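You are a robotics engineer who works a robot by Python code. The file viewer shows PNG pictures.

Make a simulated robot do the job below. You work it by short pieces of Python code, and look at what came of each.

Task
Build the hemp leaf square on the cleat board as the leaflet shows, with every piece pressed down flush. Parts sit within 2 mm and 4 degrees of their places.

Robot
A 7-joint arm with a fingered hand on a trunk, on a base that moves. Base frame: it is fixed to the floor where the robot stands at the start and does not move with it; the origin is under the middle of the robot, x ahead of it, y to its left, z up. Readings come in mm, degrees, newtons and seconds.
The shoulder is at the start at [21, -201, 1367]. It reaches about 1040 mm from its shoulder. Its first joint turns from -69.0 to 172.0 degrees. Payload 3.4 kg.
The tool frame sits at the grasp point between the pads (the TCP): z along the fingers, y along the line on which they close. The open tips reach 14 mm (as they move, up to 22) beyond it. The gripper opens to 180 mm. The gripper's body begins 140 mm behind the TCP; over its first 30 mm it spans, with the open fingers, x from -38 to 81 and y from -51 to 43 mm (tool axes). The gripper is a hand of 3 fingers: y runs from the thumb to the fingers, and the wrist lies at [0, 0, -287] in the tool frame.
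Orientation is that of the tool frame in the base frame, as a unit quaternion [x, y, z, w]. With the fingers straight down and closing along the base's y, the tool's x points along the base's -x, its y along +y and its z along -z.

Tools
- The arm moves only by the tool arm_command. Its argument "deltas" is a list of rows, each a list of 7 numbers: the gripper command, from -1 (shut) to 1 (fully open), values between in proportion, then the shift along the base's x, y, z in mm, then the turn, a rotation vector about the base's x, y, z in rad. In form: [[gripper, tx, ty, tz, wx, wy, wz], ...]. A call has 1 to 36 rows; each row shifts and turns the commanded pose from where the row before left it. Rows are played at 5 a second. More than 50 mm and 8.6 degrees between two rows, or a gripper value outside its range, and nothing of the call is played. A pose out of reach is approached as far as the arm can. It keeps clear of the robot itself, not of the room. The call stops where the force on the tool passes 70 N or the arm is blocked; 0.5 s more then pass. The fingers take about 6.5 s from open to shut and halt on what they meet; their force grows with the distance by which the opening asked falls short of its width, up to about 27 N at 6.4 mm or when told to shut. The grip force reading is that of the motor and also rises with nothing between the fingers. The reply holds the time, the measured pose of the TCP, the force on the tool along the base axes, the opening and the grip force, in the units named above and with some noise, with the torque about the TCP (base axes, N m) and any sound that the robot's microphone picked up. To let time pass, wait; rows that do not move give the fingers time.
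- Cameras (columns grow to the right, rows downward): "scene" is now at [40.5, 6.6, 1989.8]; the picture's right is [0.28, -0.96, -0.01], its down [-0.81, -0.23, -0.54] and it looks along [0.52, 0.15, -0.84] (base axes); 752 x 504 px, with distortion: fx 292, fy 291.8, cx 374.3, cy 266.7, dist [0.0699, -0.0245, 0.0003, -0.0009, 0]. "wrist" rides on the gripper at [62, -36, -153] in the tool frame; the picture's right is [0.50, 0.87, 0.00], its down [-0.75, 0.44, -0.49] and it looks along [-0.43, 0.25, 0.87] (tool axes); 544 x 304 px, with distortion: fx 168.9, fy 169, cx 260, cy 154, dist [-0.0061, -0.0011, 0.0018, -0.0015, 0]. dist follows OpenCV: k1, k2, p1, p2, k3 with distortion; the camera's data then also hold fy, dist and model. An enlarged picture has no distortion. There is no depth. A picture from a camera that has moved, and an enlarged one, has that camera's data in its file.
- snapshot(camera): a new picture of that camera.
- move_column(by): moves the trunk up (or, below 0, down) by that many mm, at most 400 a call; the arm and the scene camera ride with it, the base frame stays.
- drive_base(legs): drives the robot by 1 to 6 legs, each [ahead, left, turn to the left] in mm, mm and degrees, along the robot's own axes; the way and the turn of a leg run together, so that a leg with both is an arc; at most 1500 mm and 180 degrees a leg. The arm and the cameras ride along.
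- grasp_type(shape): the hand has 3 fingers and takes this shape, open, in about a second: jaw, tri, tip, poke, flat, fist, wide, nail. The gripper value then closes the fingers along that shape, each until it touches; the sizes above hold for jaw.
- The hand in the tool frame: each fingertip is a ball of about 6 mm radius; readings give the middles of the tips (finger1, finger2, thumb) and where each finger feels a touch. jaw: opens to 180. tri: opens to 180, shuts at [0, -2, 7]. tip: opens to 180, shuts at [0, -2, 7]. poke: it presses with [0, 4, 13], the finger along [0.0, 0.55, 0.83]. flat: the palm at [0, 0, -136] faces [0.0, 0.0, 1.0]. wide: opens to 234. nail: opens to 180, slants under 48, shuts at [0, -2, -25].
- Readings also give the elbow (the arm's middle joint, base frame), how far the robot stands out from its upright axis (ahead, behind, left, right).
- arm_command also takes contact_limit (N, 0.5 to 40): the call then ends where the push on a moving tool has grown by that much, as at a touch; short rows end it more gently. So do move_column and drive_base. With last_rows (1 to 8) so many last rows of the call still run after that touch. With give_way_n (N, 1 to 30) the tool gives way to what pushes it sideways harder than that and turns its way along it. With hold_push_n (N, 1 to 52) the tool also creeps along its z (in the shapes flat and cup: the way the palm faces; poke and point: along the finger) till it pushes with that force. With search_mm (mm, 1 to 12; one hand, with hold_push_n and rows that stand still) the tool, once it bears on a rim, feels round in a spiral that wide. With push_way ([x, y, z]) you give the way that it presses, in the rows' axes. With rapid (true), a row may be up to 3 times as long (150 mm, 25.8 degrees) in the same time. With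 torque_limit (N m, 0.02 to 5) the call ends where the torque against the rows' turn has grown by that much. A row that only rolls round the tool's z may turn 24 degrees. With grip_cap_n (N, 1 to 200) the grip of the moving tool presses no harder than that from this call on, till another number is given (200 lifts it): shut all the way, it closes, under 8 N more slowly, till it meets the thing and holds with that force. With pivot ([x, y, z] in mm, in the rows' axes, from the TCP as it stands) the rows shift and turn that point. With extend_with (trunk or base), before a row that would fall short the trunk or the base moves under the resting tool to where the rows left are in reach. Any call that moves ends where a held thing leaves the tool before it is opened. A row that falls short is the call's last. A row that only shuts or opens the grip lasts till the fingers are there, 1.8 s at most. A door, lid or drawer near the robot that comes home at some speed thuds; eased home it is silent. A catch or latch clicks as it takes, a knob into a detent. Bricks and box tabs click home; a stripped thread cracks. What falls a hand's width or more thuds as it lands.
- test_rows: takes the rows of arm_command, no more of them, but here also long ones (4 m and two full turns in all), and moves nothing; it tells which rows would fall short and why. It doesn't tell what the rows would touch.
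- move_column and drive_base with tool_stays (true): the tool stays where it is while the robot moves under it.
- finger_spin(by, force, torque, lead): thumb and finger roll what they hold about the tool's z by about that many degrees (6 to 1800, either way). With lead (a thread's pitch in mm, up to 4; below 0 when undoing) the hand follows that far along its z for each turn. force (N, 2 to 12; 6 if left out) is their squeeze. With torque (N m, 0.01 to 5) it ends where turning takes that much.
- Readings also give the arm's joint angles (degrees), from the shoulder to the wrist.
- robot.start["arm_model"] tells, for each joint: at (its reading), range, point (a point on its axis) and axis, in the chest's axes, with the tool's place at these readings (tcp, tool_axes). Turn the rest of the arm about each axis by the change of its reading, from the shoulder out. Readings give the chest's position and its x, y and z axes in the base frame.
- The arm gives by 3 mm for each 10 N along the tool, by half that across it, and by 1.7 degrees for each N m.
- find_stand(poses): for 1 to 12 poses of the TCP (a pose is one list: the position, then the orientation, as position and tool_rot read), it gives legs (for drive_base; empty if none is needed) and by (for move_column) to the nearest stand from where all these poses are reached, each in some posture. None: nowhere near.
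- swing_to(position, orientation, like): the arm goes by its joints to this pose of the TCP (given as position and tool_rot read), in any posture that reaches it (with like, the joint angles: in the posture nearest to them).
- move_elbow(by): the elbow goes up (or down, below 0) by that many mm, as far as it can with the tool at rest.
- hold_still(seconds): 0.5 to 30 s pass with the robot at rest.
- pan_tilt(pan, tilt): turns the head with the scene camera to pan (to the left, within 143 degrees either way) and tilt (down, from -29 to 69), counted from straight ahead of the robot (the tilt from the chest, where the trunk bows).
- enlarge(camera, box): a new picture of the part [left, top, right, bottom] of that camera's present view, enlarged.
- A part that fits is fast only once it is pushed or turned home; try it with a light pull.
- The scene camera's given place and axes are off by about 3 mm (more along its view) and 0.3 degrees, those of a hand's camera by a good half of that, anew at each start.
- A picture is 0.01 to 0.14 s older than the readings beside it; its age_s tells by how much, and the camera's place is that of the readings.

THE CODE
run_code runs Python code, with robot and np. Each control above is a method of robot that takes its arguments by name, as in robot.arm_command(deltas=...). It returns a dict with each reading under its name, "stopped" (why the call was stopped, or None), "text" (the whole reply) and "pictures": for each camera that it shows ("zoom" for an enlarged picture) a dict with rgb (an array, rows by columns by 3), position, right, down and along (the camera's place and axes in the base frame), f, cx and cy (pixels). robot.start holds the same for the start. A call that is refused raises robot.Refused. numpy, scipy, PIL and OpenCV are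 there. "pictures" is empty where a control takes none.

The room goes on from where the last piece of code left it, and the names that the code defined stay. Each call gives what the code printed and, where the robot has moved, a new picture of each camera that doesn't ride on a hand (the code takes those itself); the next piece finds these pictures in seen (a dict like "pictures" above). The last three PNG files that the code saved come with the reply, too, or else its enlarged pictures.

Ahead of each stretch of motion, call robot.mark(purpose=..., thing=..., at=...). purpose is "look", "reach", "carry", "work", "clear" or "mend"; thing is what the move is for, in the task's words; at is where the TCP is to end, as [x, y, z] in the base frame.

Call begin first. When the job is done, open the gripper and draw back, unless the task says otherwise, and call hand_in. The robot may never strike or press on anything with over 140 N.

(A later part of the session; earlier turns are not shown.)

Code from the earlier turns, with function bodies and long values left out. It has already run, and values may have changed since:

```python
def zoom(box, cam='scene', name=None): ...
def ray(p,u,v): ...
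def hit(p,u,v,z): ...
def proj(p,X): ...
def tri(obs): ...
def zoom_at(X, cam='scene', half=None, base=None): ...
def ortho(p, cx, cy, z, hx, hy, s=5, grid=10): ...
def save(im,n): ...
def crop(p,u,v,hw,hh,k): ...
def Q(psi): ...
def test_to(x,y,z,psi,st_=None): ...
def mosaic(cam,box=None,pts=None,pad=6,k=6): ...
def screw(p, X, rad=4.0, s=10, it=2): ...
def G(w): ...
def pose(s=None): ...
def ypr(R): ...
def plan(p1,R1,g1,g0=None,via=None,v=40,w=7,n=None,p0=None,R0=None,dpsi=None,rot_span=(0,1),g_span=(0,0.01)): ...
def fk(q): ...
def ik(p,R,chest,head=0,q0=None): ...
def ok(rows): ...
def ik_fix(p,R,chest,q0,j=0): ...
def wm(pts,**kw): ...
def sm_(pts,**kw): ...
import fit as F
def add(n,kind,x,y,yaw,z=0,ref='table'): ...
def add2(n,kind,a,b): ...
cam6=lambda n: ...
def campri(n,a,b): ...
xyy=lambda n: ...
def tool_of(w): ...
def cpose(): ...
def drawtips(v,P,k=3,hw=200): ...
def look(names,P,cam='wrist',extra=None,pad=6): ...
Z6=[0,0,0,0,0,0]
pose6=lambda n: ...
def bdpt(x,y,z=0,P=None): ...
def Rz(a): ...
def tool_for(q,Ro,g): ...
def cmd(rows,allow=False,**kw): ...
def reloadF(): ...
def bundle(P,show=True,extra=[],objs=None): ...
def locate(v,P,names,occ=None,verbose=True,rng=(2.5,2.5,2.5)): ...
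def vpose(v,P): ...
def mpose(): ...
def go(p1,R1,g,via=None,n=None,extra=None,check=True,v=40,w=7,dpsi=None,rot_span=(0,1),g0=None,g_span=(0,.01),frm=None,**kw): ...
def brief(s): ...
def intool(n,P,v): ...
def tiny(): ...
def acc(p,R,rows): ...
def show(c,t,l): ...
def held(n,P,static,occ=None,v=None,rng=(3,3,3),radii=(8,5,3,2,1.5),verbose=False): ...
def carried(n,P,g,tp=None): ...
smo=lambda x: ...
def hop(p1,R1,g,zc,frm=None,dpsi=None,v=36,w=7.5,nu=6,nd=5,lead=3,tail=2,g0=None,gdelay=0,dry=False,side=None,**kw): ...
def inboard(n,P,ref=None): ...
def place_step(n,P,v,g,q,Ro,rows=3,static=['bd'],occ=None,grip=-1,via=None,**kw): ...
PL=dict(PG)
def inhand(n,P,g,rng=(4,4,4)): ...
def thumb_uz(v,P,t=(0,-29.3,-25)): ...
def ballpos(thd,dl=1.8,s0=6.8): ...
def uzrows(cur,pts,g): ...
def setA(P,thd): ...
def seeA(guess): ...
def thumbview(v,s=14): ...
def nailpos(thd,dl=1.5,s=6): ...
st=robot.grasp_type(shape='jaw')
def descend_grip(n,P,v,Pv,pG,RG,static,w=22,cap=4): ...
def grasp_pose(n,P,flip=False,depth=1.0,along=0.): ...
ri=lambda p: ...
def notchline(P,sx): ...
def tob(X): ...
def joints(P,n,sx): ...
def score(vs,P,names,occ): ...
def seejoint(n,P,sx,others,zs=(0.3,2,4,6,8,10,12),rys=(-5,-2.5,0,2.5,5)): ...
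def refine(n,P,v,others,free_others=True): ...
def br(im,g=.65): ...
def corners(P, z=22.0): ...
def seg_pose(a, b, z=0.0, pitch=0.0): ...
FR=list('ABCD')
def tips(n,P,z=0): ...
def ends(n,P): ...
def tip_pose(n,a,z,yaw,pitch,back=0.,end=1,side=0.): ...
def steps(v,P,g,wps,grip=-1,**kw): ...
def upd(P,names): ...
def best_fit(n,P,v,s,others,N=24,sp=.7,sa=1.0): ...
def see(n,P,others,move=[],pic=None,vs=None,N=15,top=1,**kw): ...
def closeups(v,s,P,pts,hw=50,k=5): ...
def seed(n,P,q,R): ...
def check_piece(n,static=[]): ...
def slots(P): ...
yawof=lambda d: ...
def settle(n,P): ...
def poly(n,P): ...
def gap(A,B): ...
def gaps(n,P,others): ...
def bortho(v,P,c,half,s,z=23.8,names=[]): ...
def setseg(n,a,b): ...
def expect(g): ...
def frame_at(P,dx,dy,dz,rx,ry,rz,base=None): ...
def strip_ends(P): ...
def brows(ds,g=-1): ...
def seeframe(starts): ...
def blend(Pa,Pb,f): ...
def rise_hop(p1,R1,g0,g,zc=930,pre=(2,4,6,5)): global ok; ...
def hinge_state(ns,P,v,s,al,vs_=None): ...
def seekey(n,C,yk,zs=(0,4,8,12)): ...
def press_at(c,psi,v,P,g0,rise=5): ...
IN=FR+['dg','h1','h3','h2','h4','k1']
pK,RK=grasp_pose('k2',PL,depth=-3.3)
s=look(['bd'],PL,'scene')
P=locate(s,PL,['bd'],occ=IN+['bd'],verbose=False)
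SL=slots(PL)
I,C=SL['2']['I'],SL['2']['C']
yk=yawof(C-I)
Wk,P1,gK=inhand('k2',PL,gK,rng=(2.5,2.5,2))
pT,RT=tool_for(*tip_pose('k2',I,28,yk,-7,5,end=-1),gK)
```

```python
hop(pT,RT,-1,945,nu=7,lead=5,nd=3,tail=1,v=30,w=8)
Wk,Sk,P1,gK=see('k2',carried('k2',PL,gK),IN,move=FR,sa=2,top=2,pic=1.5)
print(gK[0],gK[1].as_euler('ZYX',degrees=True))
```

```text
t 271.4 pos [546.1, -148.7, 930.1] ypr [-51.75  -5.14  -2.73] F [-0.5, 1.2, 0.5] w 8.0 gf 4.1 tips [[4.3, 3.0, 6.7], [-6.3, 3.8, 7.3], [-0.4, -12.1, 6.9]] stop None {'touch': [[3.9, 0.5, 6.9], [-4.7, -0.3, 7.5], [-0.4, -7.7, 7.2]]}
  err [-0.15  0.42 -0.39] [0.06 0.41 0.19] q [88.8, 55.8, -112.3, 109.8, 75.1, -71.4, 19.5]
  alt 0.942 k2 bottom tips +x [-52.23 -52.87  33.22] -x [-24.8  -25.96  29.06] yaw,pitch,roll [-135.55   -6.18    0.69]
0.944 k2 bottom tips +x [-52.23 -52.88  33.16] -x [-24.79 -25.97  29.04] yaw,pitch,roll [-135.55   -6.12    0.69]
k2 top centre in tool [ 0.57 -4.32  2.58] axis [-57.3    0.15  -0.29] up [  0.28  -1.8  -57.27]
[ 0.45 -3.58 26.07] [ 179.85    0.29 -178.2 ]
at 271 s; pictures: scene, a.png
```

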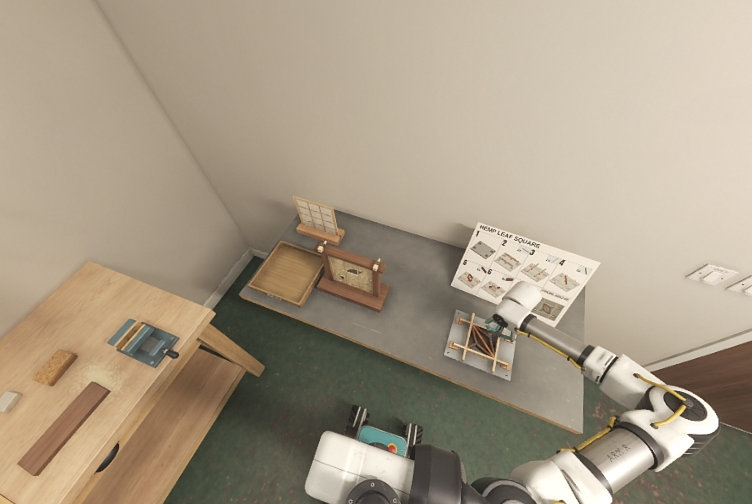

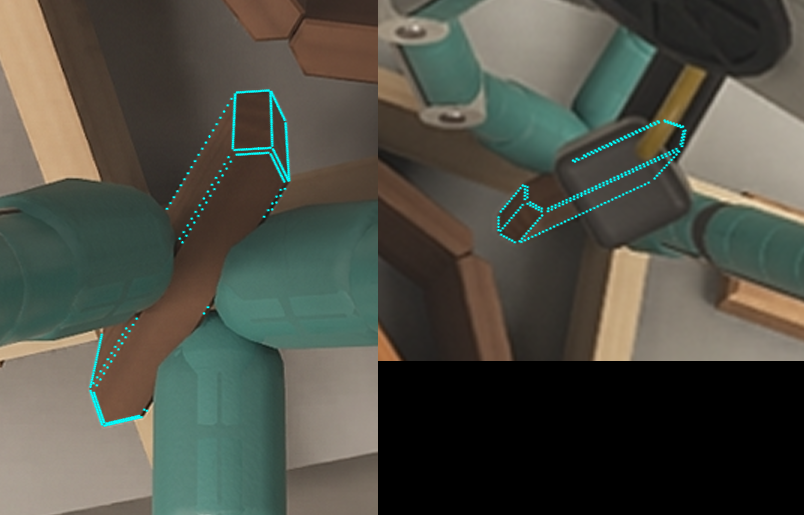

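```python
I2=np.array([-21.9,-22.45]); yk2=yawof(C-I2)
tp=steps(Wk,P1,gK,[tip_pose('k2',I2,z,yk2,-8,b,end=-1) for z,b in ((25,5),(22,4.8),(20.9,3.6),(20.6,2.2),(20.5,1),(20.5,.2))],contact_limit=3,allow=True)
Wk,Sk,P1,gK=see('k2',carried('k2',PL,gK),IN,move=FR,sa=2,top=2,pic=1.5)
print(gK[0],gK[1].as_euler('ZYX',degrees=True))
save(bortho(Wk,P1,(-30,-30),26,18,names=['dg','h2','h4']),'b.png')
```

```text
t 273.0 pos [542.0, -143.9, 921.1] ypr [-52.36  -7.31  -3.69] F [-0.2, 0.0, -0.3] w 8.0 gf 4.1 tips [[4.3, 3.0, 6.7], [-6.3, 3.8, 7.3], [-0.4, -12.1, 6.9]] stop None {'touch': [[4.2, -0.5, 6.5], [-5.6, -0.5, 7.3], [0.6, -7.6, 6.6]]}
  alt 0.863 k2 bottom tips +x [-50.26 -48.33  24.73] -x [-22.73 -21.74  19.36] yaw,pitch,roll [-135.99   -7.99    0.33]
0.865 k2 bottom tips +x [-50.38 -48.46  24.68] -x [-22.84 -21.92  19.11] yaw,pitch,roll [-136.06   -8.29    0.31]
k2 top centre in tool [ 0.6  -4.36  2.42] axis [-57.3    0.1   -0.19] up [  0.19  -1.94 -57.27]
[ 0.52 -3.56 25.91] [ 179.9     0.19 -178.06]
at 273 s; pictures: scene, a.png, b.png
```

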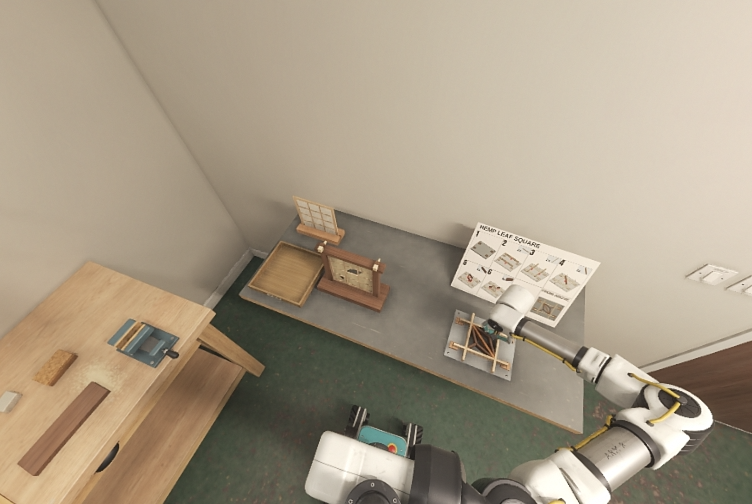

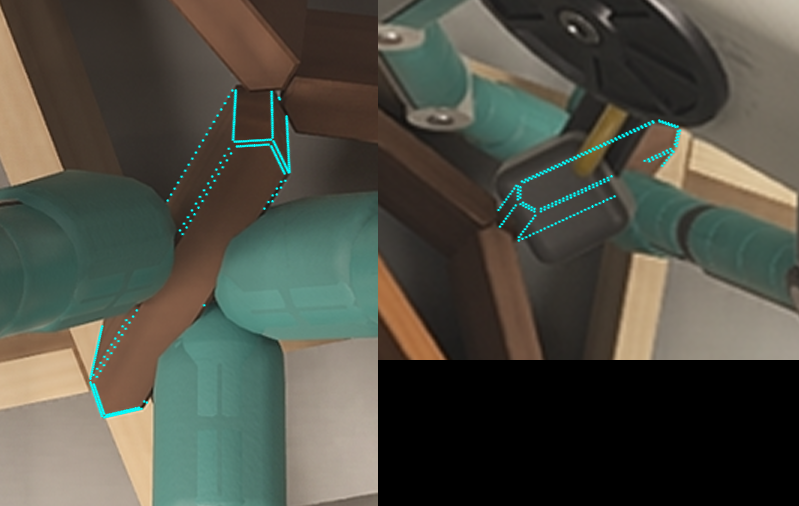

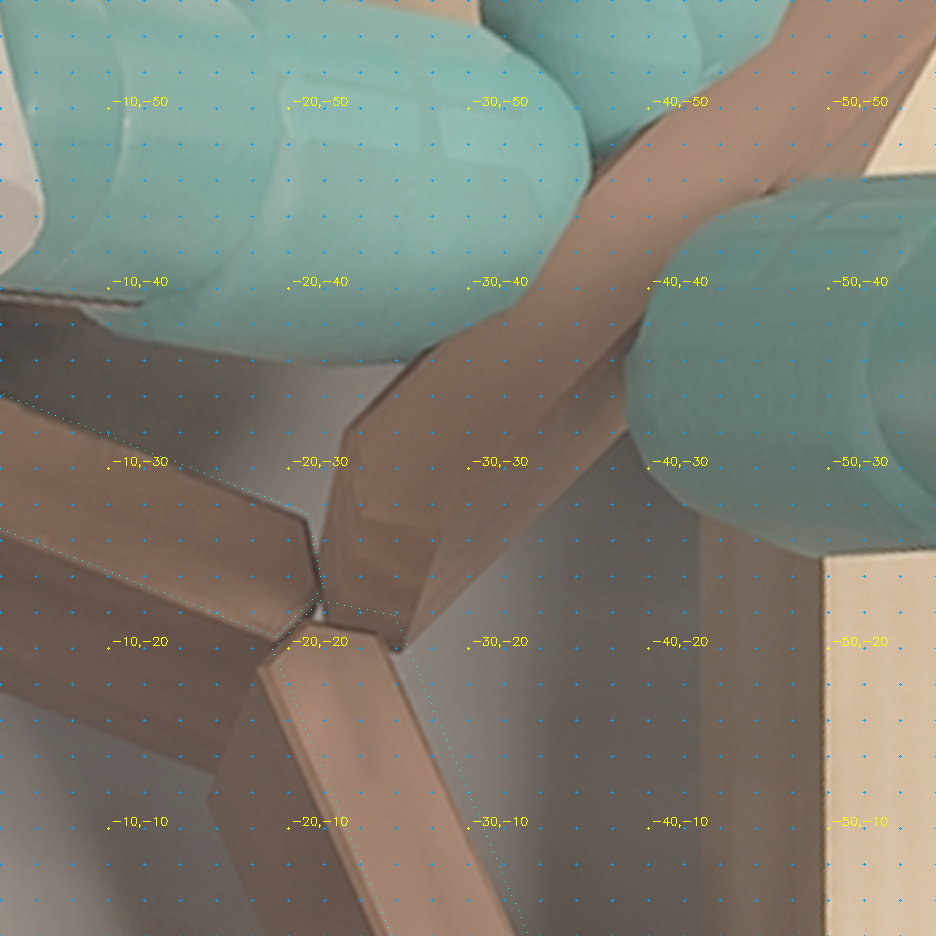

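```python
print(corners(P1,23))
C2=corners(P1,23)[-1,-1]; I2=np.array([-21.9,-22.2]); yk2=yawof(C2-I2); print(yk2)
tp=steps(Wk,P1,gK,[tip_pose('k2',C2,z,yk2,p_,b) for z,b,p_ in ((25.0,.55,-7.5),(24.6,.5,-6))],contact_limit=3,allow=True)
Wk,Sk,P1,gK=see('k2',carried('k2',PL,gK),IN,move=FR,sa=2,top=2,pic=1.5)
print(gK[0],gK[1].as_euler('ZYX',degrees=True)); print(corners(P1,23))
save(bortho(Wk,P1,(-36,-36),26,18,names=['dg','h2','h4']),'b.png')
```

```text
{(1, 1): array([49.35, 49.7 ]), (1, -1): array([ 49.66, -49.73]), (-1, 1): array([-50.05,  49.76]), (-1, -1): array([-49.8 , -49.56])}
-135.56155377542945
t 274.0 pos [543.0, -143.6, 922.8] ypr [-51.9   -5.36  -2.11] F [-0.3, 0.3, 0.6] w 8.0 gf 4.2 tips [[4.3, 3.0, 6.7], [-6.3, 3.8, 7.3], [-0.4, -12.1, 6.9]] stop None {'touch': [[3.4, 0.1, 7.3], [-4.9, -0.3, 6.8], [0.5, -9.1, 6.5]]}
  alt 0.849 k2 bottom tips +x [-48.8  -49.43  25.45] -x [-21.48 -22.42  21.23] yaw,pitch,roll [-135.33   -6.26   -0.28]
0.852 k2 bottom tips +x [-48.82 -49.42  25.16] -x [-21.46 -22.41  21.2 ] yaw,pitch,roll [-135.37   -5.89   -0.45]
k2 top centre in tool [ 0.36 -4.28  2.7 ] axis [-57.3    0.4   -0.25] up [  0.25  -1.32 -57.28]
[ 0.26 -3.74 26.2 ] [ 179.6     0.25 -178.68]
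{(1, 1): array([49.36, 49.7 ]), (1, -1): array([ 49.67, -49.73]), (-1, 1): array([-50.07,  49.76]), (-1, -1): array([-49.8 , -49.57])}
at 274 s; pictures: scene, a.png, b.png
```

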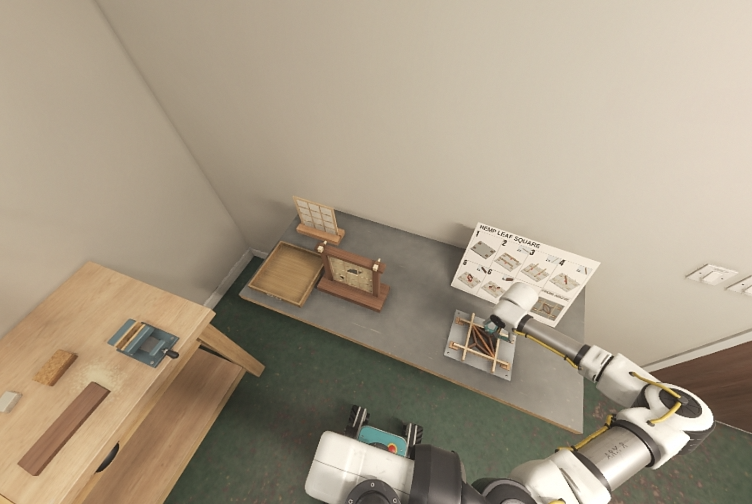

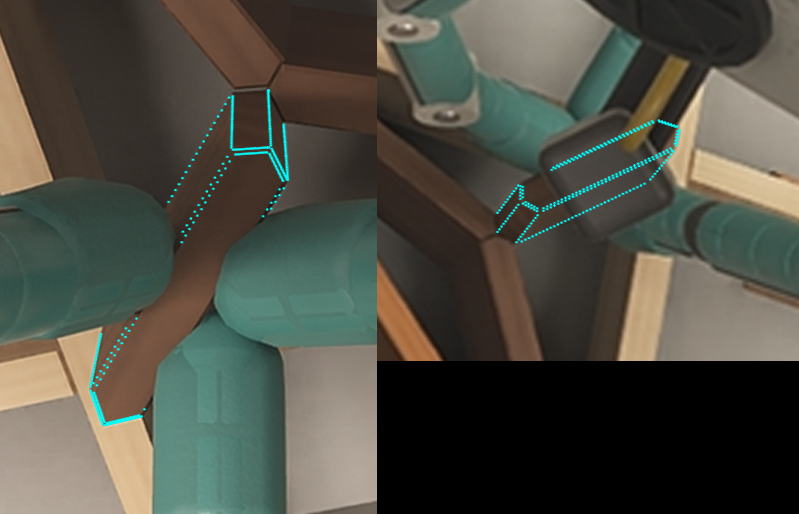

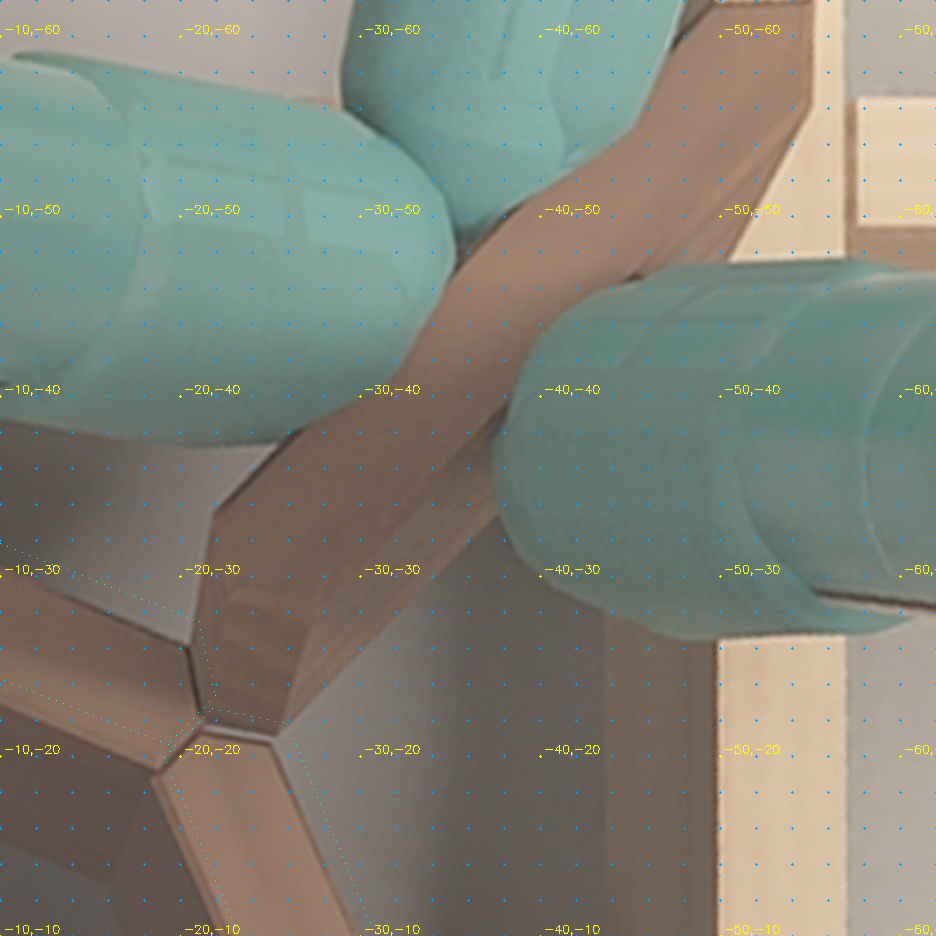

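```python
C3=np.array([-49.6,-49.55])
tp=steps(Wk,P1,gK,[tip_pose('k2',C3,z,-135.3,p_,b) for z,b,p_ in ((24.4,.5,-5.5),(23.2,.5,-4),(21.8,.45,-2),(20.3,.4,-.5))],contact_limit=3,allow=True)
Wk,Sk,P1,gK=see('k2',carried('k2',PL,gK),IN,move=FR,sa=2,top=2,pic=1.5)
print(gK[0],gK[1].as_euler('ZYX',degrees=True)); print(corners(P1,23)); print('tcp',tob(vpose(Wk,P1)[0]))
save(bortho(Wk,P1,(0,0),70,7,names=['dg','h1','h2','h3','h4','k1']),'b.png')
```

```text
t 275.4 pos [545.3, -146.0, 918.3] ypr [-51.7   -1.24   0.86] F [-0.2, -0.3, 0.1] w 8.0 gf 4.1 tips [[4.3, 3.0, 6.7], [-6.3, 3.8, 7.3], [-0.4, -12.1, 6.9]] stop None {'touch': [[3.6, 0.4, 7.8], [-5.1, -0.4, 7.1], [0.5, -7.7, 7.0]]}
  alt 0.837 k2 bottom tips +x [-49.06 -49.12  19.1 ] -x [-21.49 -22.05  18.33] yaw,pitch,roll [-135.52   -1.14   -0.47]
0.838 k2 bottom tips +x [-48.94 -49.03  19.01] -x [-21.39 -21.92  18.48] yaw,pitch,roll [-135.47   -0.77   -0.35]
k2 top centre in tool [ 0.23 -4.19  3.24] axis [-57.3    0.31  -0.36] up [  0.35  -1.21 -57.29]
[ 0.08 -3.7  26.74] [ 179.69    0.36 -178.79]
{(1, 1): array([49.37, 49.68]), (1, -1): array([ 49.71, -49.75]), (-1, 1): array([-50.04,  49.75]), (-1, -1): array([-49.74, -49.54])}
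tcp [-32.   -38.57  45.68]
at 275 s; pictures: scene, a.png, b.png
```

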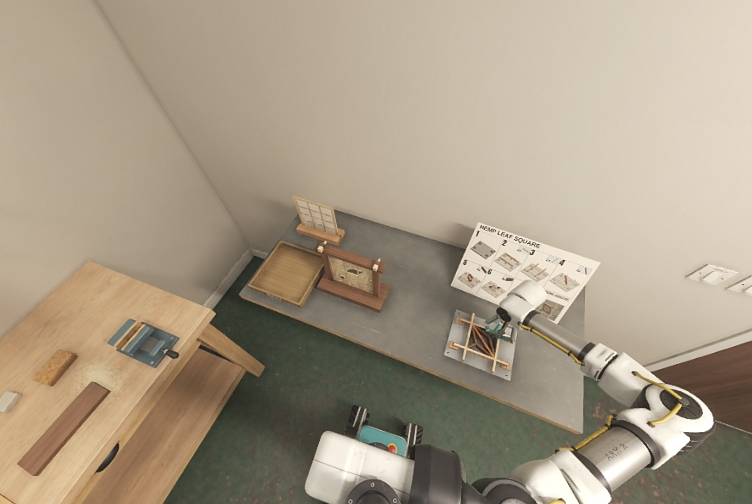

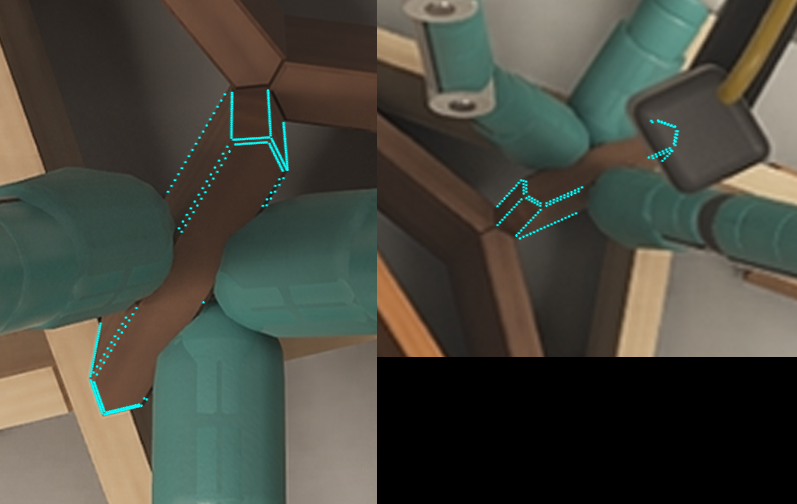

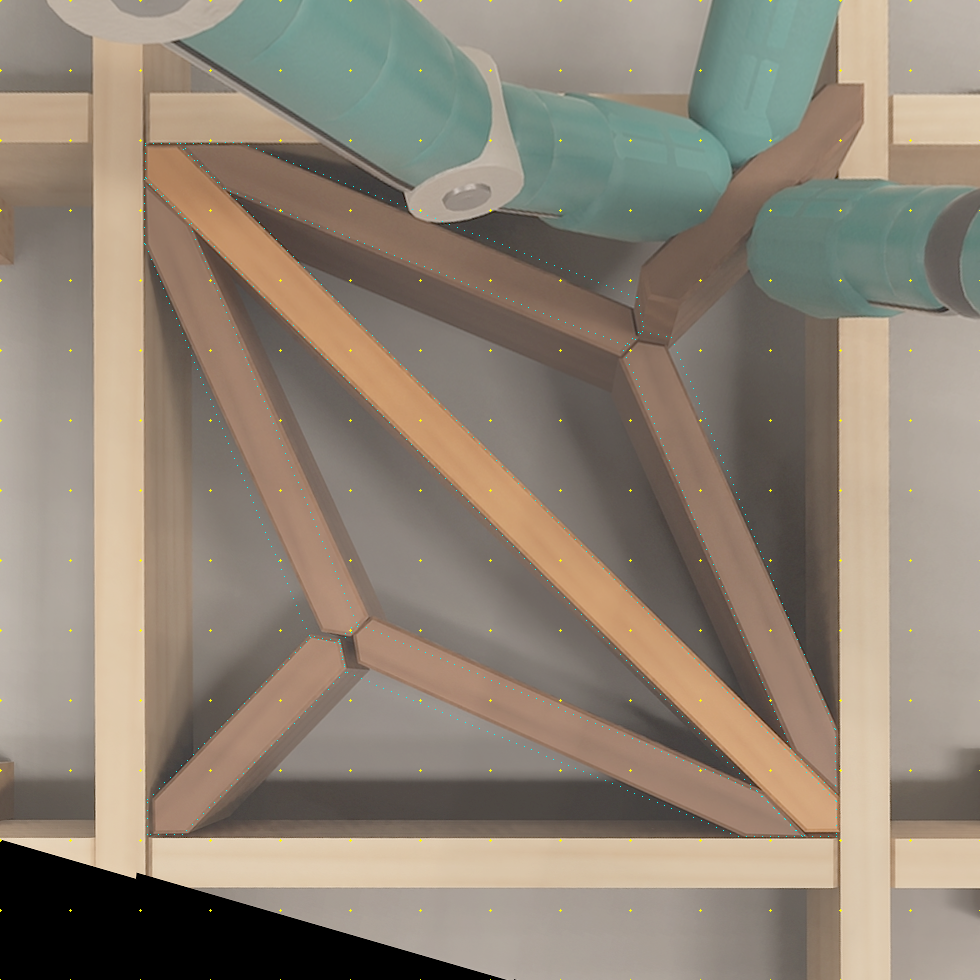

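```python
cmd(brows([(-.15,-.1,-1.6),(-.15,-.1,-2.2),(0,0,-1.9),(0,0,-1.1)]),contact_limit=3,allow=True)
if not st['stopped']:
    cmd(brows([(0,0,.6)],G(15)))
    Wk,Sk,P1,_=seekey('k2',C,yk)
    save(bortho(Wk,P1,(0,0),70,7,names=['dg','h1','h2','h3','h4','k1']),'b.png')
    save(F.overlay(Wk,P1,['k2'],1.5,occ=IN+['k2'],pad=80),'a.png')
```

```text
t 276.5 pos [544.4, -147.9, 912.9] ypr [-51.85  -1.29   1.01] F [0.2, -0.7, 0.5] w 8.0 gf 3.7 tips [[4.3, 3.0, 6.7], [-6.3, 3.8, 7.3], [-0.4, -12.1, 6.9]] stop None {'touch': [[4.2, -0.3, 7.9], [-5.4, 0.2, 7.1], [-0.9, -8.0, 6.9]]}
t 277.8 pos [545.0, -146.7, 911.8] ypr [-51.85  -1.29   1.01] F [-0.4, 0.0, -0.3] w 14.0 gf 0.1 tips [[11.8, 7.0, 6.7], [-11.0, 5.0, 7.2], [-0.6, -13.8, 7.9]] stop None {}
[0.58, 0.59, 0.59, 0.41]
k2 bottom tips +x [-48.26 -46.45   7.54] -x [-20.47 -19.59   7.94] yaw,pitch,roll [-135.98    0.59    0.76]
tcp [-33.62 -39.89  39.53]
at 278 s; pictures: scene, t.png, b.png, a.png
```

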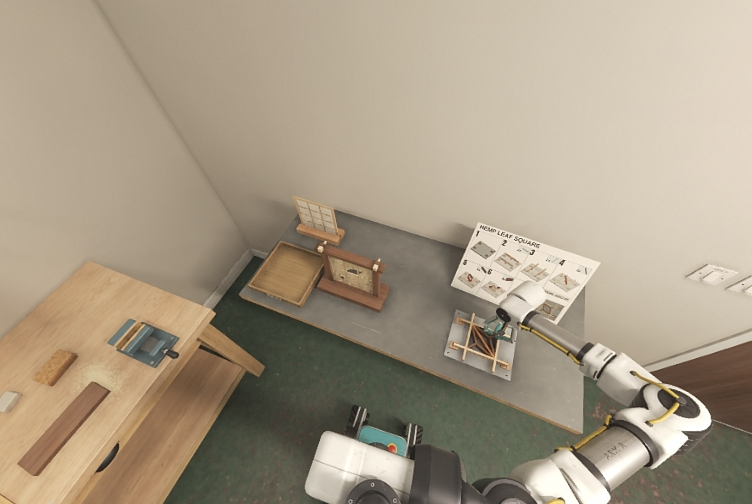

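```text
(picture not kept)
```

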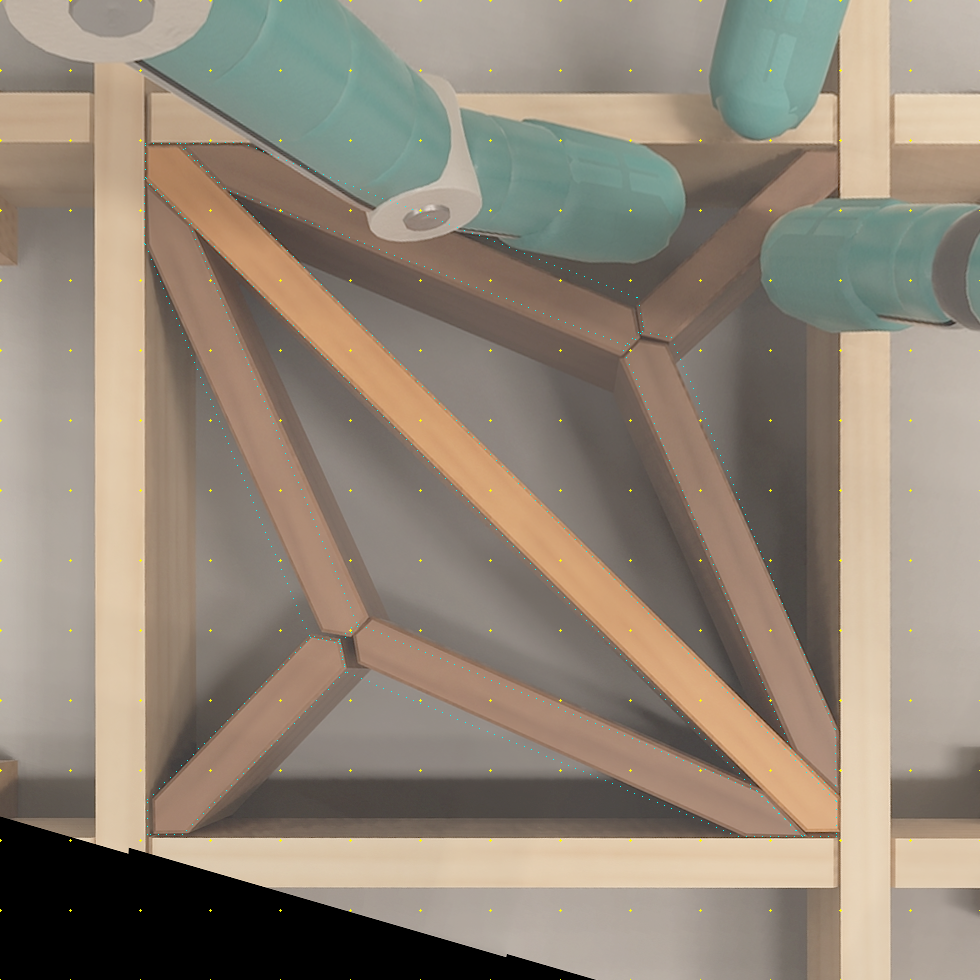

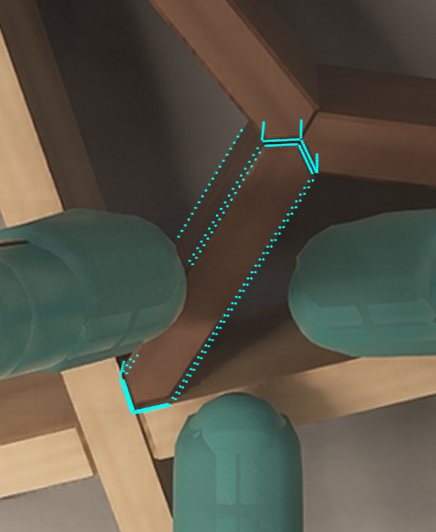

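```python
a=bortho(Wk,P1,(20,22),14,24,names=['h1','h3','k1']); b=bortho(Sk,P1,(20,22),14,24,names=['h1','h3','k1'])
save(np.hstack([a,b]),'a.png')
a=bortho(Wk,P1,(-40,42),14,24,names=['h1','h4','dg']); b=bortho(Sk,P1,(-40,42),14,24,names=['h1','h4','dg'])
save(np.hstack([a,b]),'b.png')
a=bortho(Wk,P1,(-35,-35),21,16,names=[]); b=bortho(Sk,P1,(-35,-35),21,16,names=[])
save(np.hstack([a,b]),'c.png')
```

```text
at 278 s; pictures: a.png, b.png, c.png
```

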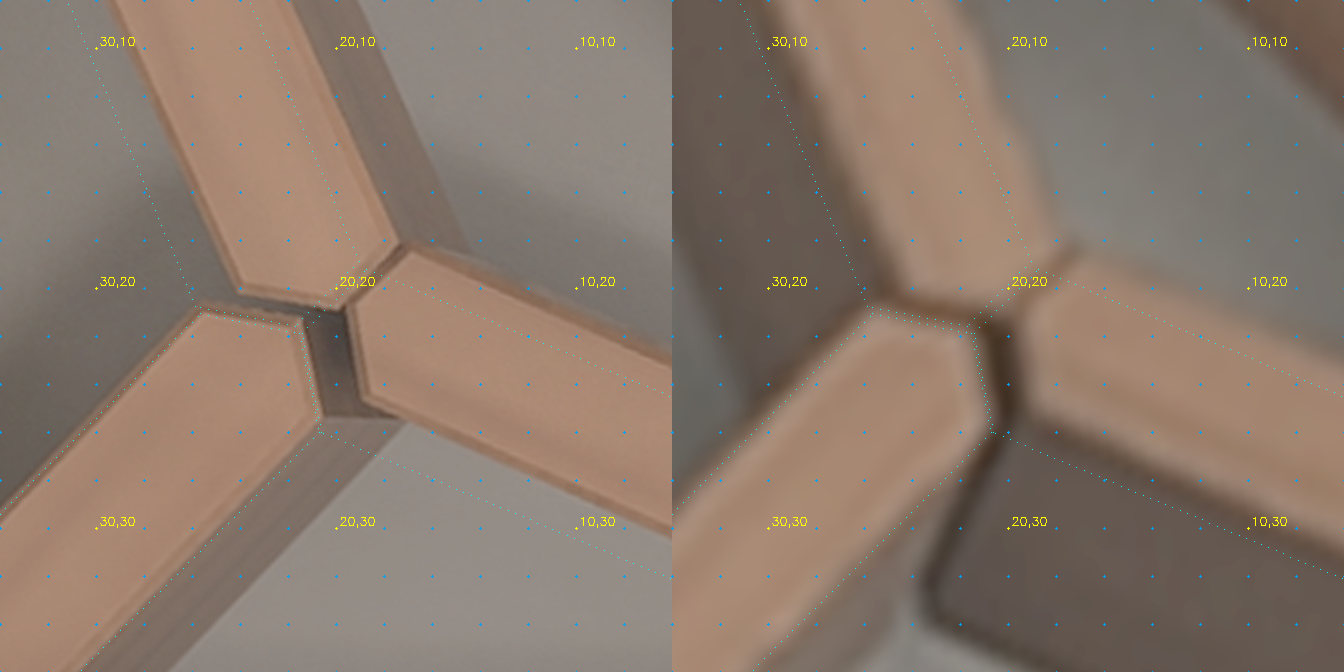

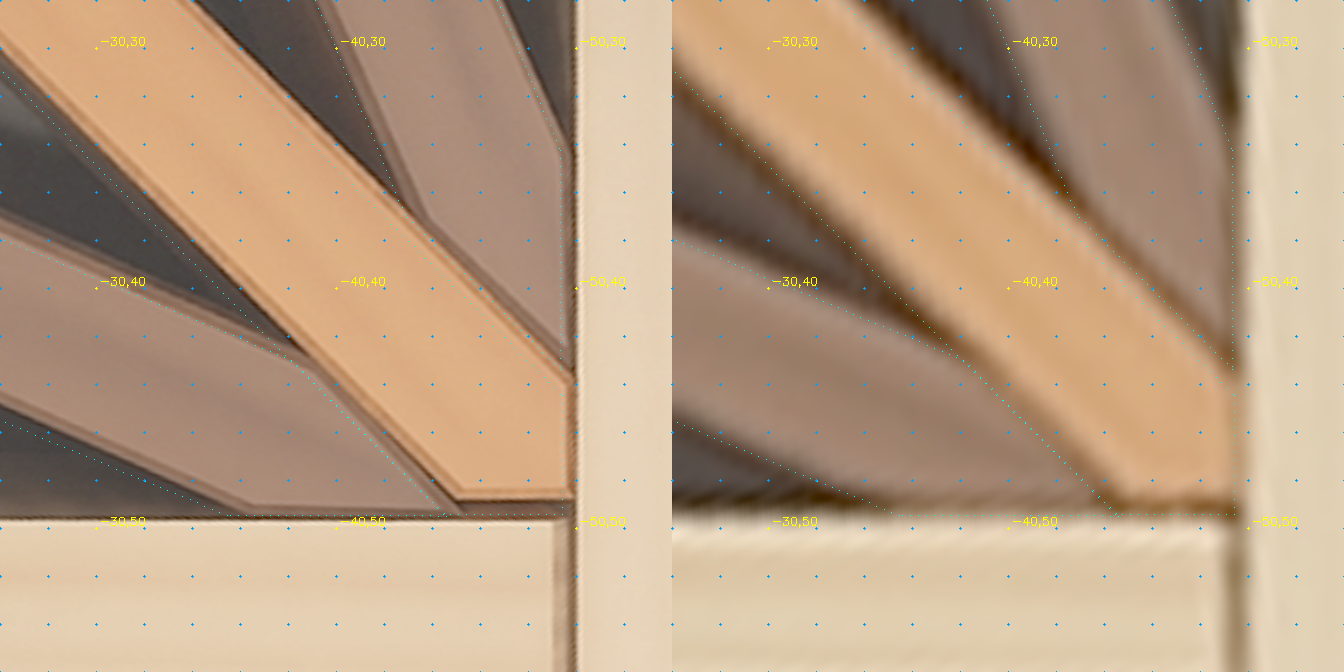

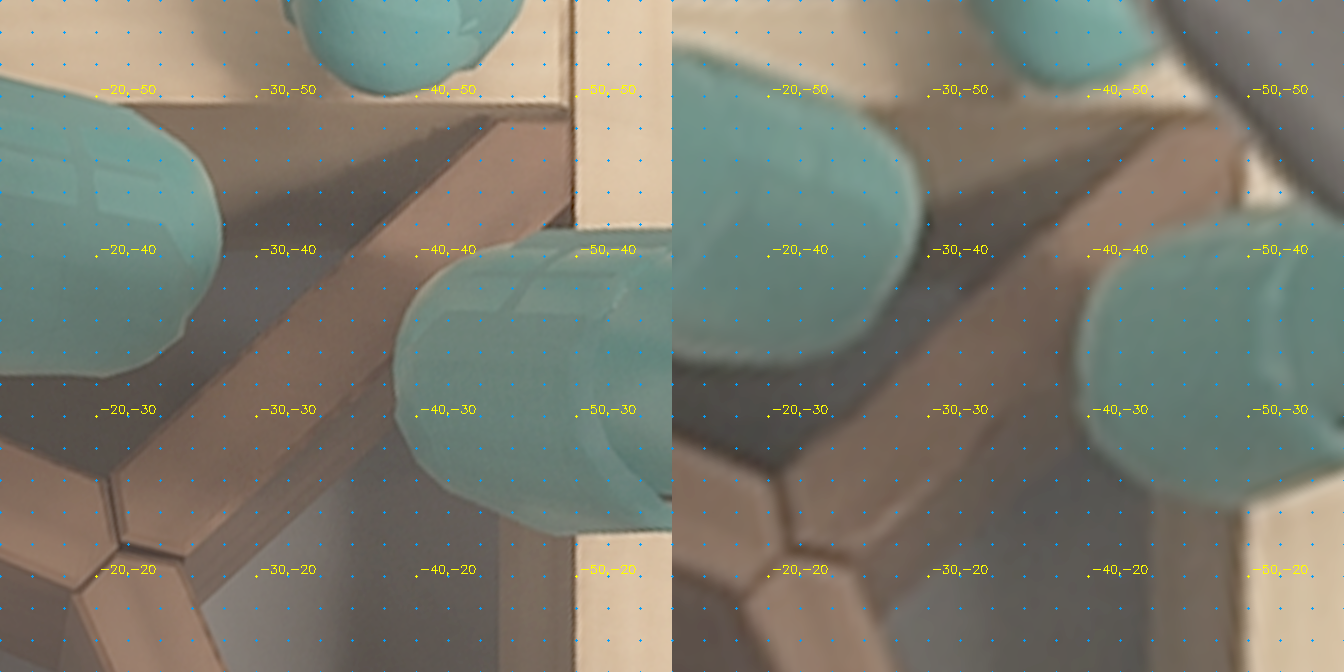

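```python
setseg('h1',(-45.5,49.45),(19.7,20.7)); setseg('h3',(49.3,-44.3),(19.85,20.85)); setseg('dg',(49.0,-49.7),(-49.9,48.85))
setseg('k1',(48.4,48.9),(21.3,21.1)); setseg('k2',(-49.7,-48.8),(-21.6,-21.9)); setseg('h2',(44.3,-49.6),(-21.4,-21.8)); setseg('h4',(-49.9,43.6),(-21.5,-21.7))
IN=FR+['dg','h1','h3','h2','h4','k1','k2']; INN=IN[4:]
NOM={'dg':((49.5,-49.5),(-49.5,49.5)),'h1':((-44.55,49.5),(21.95,21.95)),'h3':((49.5,-44.55),(21.95,21.95)),'h2':((44.55,-49.5),(-21.95,-21.95)),'h4':((-49.5,44.55),(-21.95,-21.95)),'k1':((49.5,49.5),(21.95,21.95)),'k2':((-49.5,-49.5),(-21.95,-21.95))}
def report(P):
    for n in INN:
        a,b=tips(n,P,11.75); a0,b0=map(np.array,NOM[n]); d=(a[:2]+b[:2])/2-(a0+b0)/2
        print(n,'centre off',d,'|%.2f|'%np.linalg.norm(d),'z %.2f'%((a[2]+b[2])/2-11.75),'ends',a[:2]-a0,b[:2]-b0,'dyaw %.2f roll %.2f pitch %.2f'%((yawof(a[:2]-b[:2])-yawof(a0-b0)+180)%360-180,P[n+'.rx'],P[n+'.ry']))
def fitall(vs,P):
    P=dict(P); al=IN+['bd']
    for n in INN:
        for k in pose6(n): P[k]=PL[k]
    fr=sum([xyy(n)+[n+'.rx'] for n in INN],[])
    P=F.fit(P,[(v,INN) for v in vs],fr,radii=(5,3,2,1.5),occ=al,verbose=False,prior={k:(P[k],.5 if k[-2]=='.' else 2) for k in fr})
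    return P
P2=fitall([Wk,Sk],P1); report(P2)
save(F.overlay(Wk,P2,['h1','h3','k1'],2,occ=IN+['bd'],pad=20),'a.png'); save(F.overlay(Sk,P2,['h1','h3','k1'],3,occ=IN+['bd'],pad=20),'b.png')
```

```text
dg centre off [-0.34 -0.31] |0.46| z -0.00 ends [-0.12  0.1 ] [-0.56 -0.71] dyaw 0.36 roll 0.07 pitch 0.00
h1 centre off [-2.43 -0.27] |2.44| z -0.00 ends [-1.85  0.53] [-3.   -1.06] dyaw -1.53 roll 0.07 pitch 0.00
h3 centre off [-0.92 -0.54] |1.06| z -0.00 ends [0.03 0.1 ] [-1.86 -1.19] dyaw 1.79 roll 0.04 pitch 0.00
h2 centre off [ 1.35 -0.55] |1.46| z -0.00 ends [ 1.07 -0.65] [ 1.62 -0.45] dyaw -0.32 roll -0.01 pitch 0.00
h4 centre off [-0.2   0.38] |0.43| z -0.00 ends [-1.05 -0.22] [0.64 0.98] dyaw 1.62 roll -0.22 pitch 0.00
k1 centre off [-0.78 -0.55] |0.96| z -0.00 ends [-1.16 -0.4 ] [-0.4  -0.71] dyaw 1.12 roll -0.02 pitch 0.00
k2 centre off [-0.08  0.13] |0.15| z -0.00 ends [-0.45  0.75] [ 0.3  -0.48] dyaw -2.08 roll -0.08 pitch 0.00
at 278 s; pictures: a.png, b.png
```

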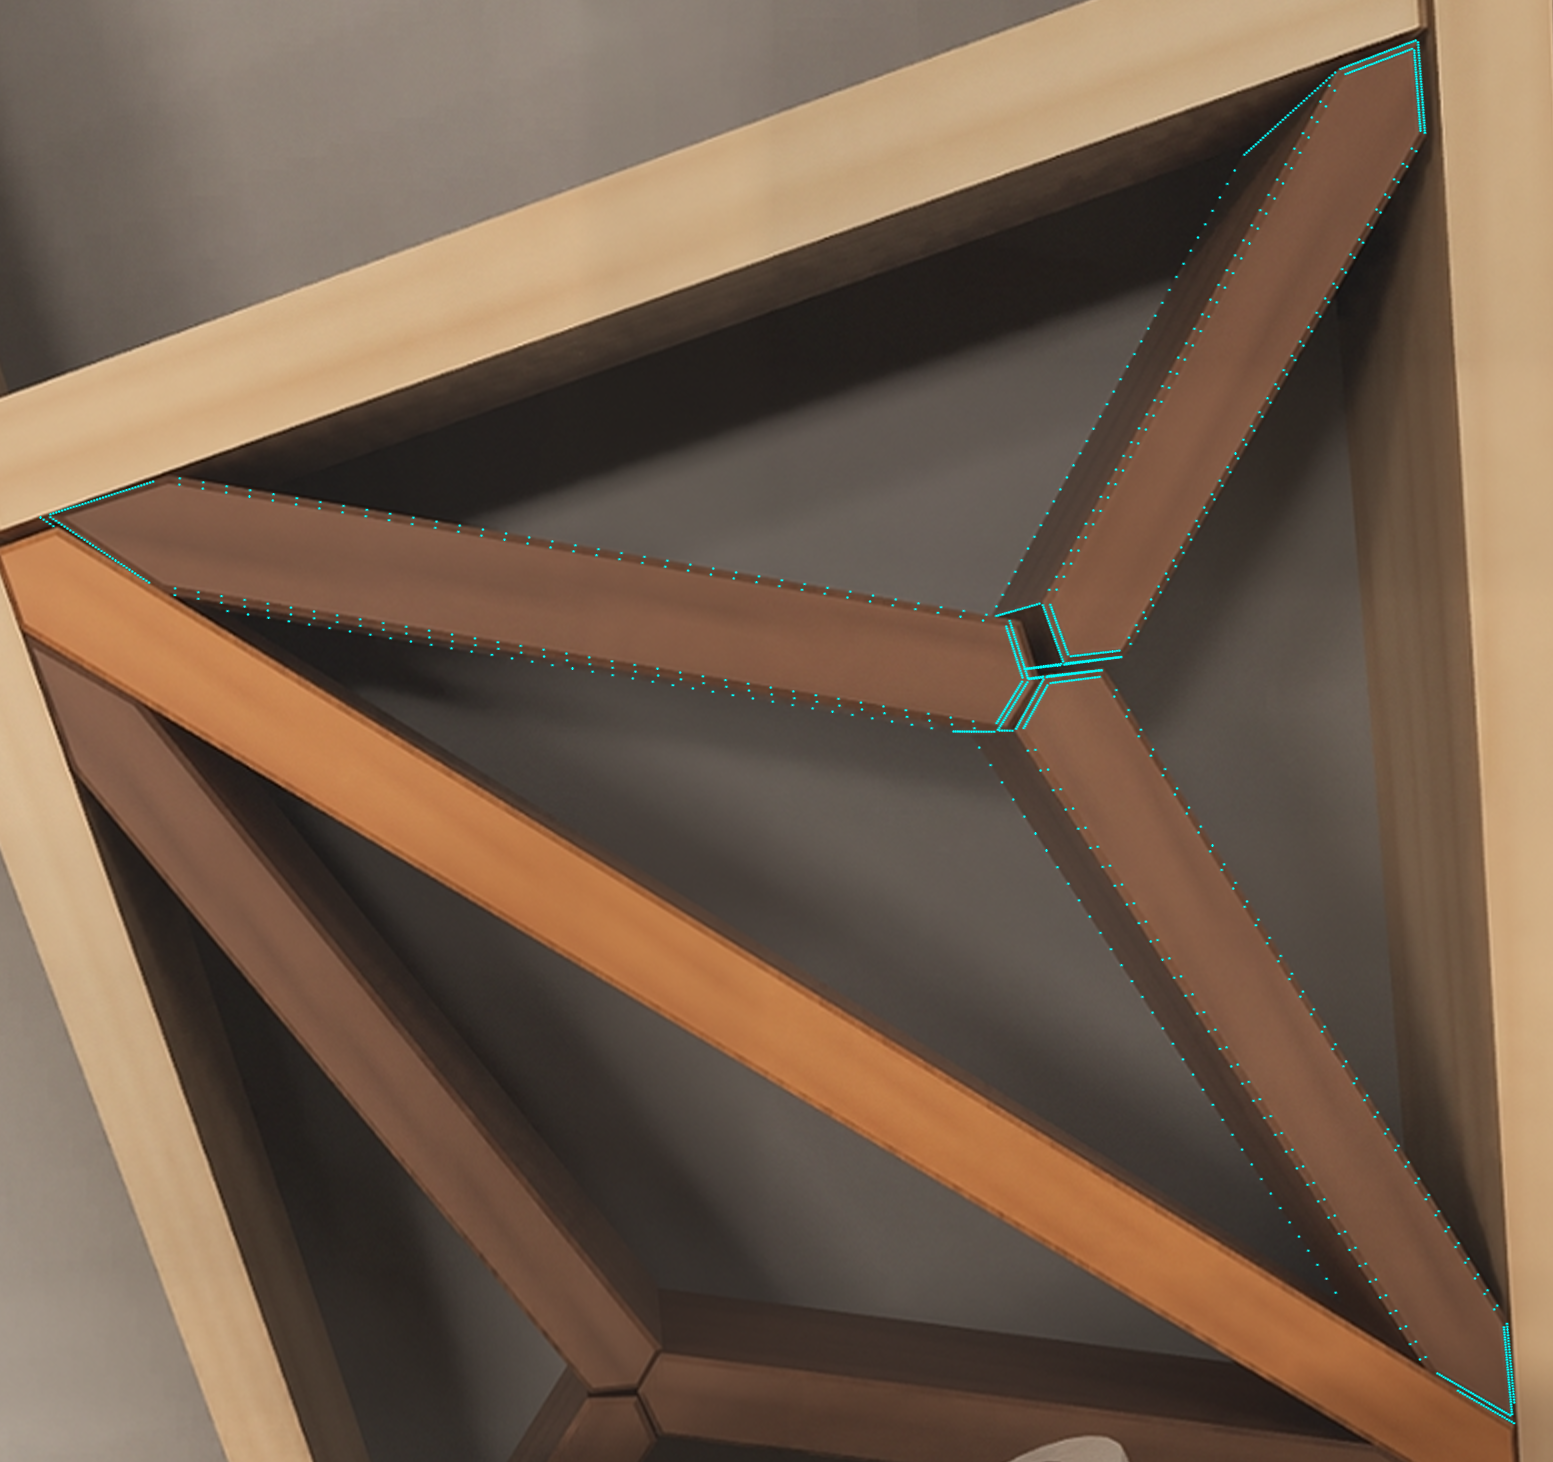

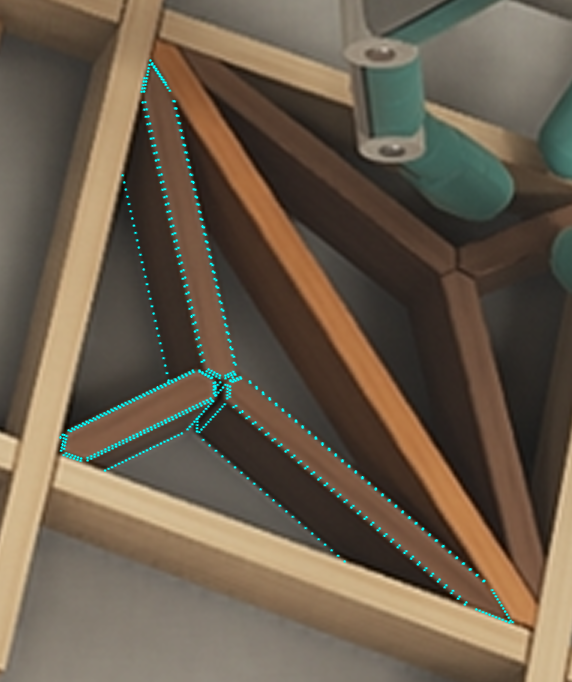

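```python
R=Q(-51.5); p=bdpt(-35.7,-35.5,.3+23.5+13.3)-R.apply([0,3.0,0])
robot.mark(purpose='work',thing='second key piece',at=ri(p))
p0,R0=vpose(Wk,P1); print(tob(p0),tob(p))
rows=plan(p+[0,0,3],R,-1,n=2,p0=p0,R0=R0)+[[-1,0,0,-z,0,0,0] for z in (.6,1.2,1.3,1.1,1,.8)]+[[-1]+Z6]*2
print(np.array(rows))
cmd(rows,contact_limit=8,allow=True)
v=look(['bd'],PL); Pv=locate(v,PL,['bd'],occ=IN+['bd'],verbose=False); print('tcp',tob(vpose(v,Pv)[0]))
save(bortho(v,Pv,(0,0),70,7,names=INN),'a.png'); print(st['text'])
```

```text
[-33.62 -39.89  39.53] [-37.8  -33.36  37.1 ]
[[-1.   -3.47 -1.74  0.29  0.01 -0.01  0.  ]
 [-1.   -3.47 -1.74  0.29  0.01 -0.01  0.  ]
 [-1.    0.    0.   -0.6   0.    0.    0.  ]
 [-1.    0.    0.   -1.2   0.    0.    0.  ]
 [-1.    0.    0.   -1.3   0.    0.    0.  ]
 [-1.    0.    0.   -1.1   0.    0.    0.  ]
 [-1.    0.    0.   -1.    0.    0.    0.  ]
 [-1.    0.    0.   -0.8   0.    0.    0.  ]
 [-1.    0.    0.    0.    0.    0.    0.  ]
 [-1.    0.    0.    0.    0.    0.    0.  ]]
t 280.3 pos [539.6, -151.3, 910.6] ypr [-51.18   0.21  -0.1 ] F [-0.2, -0.23, 4.51] w 0.0 gf 2.9 tips [[4.3, 3.3, 7.1], [-5.0, 3.1, 6.9], [0.2, -5.4, 6.6]] stop None {}
tcp [-37.94 -33.27  36.62]
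t: 280.3
position: [539.6, -151.3, 910.6]
tool_rot: [0.432, 0.902, 0.002, 0.0]
force: [0.1, 0.7, 4.7]
mean force: [-0.2, -0.23, 4.51]
wrist_torque: [0.02, -0.01, 0.0]
width: 0.0
grasp_force: 2.9
shape: jaw
fingertips: [[4.3, 3.3, 7.1], [-5.0, 3.1, 6.9], [0.2, -5.4, 6.6]]
joint angles: [85.9, 57.2, -110.4, 106.4, 80.1, -67.8, 12.7]
elbow: [256.7, -338.4, 1338.2]
joints allow a turn about the tool's z of: [160.0, -180.0]
trunk travel left (down, up): [-474.0, 68.0]
robot x, y, heading: [4.7, 167.7, -0.1]
stands out: [596.0, 281.0, 271.0, 595.0]
chest position: [7.9, 161.8, 1367.2]
chest axes: [[1.0, -0.0033, -0.0047], [0.0033, 1.0, 0.0047], [0.0047, -0.0047, 1.0]]
head pan, tilt: [16.0, 57.4]
at 280 s; pictures: scene, a.png
```

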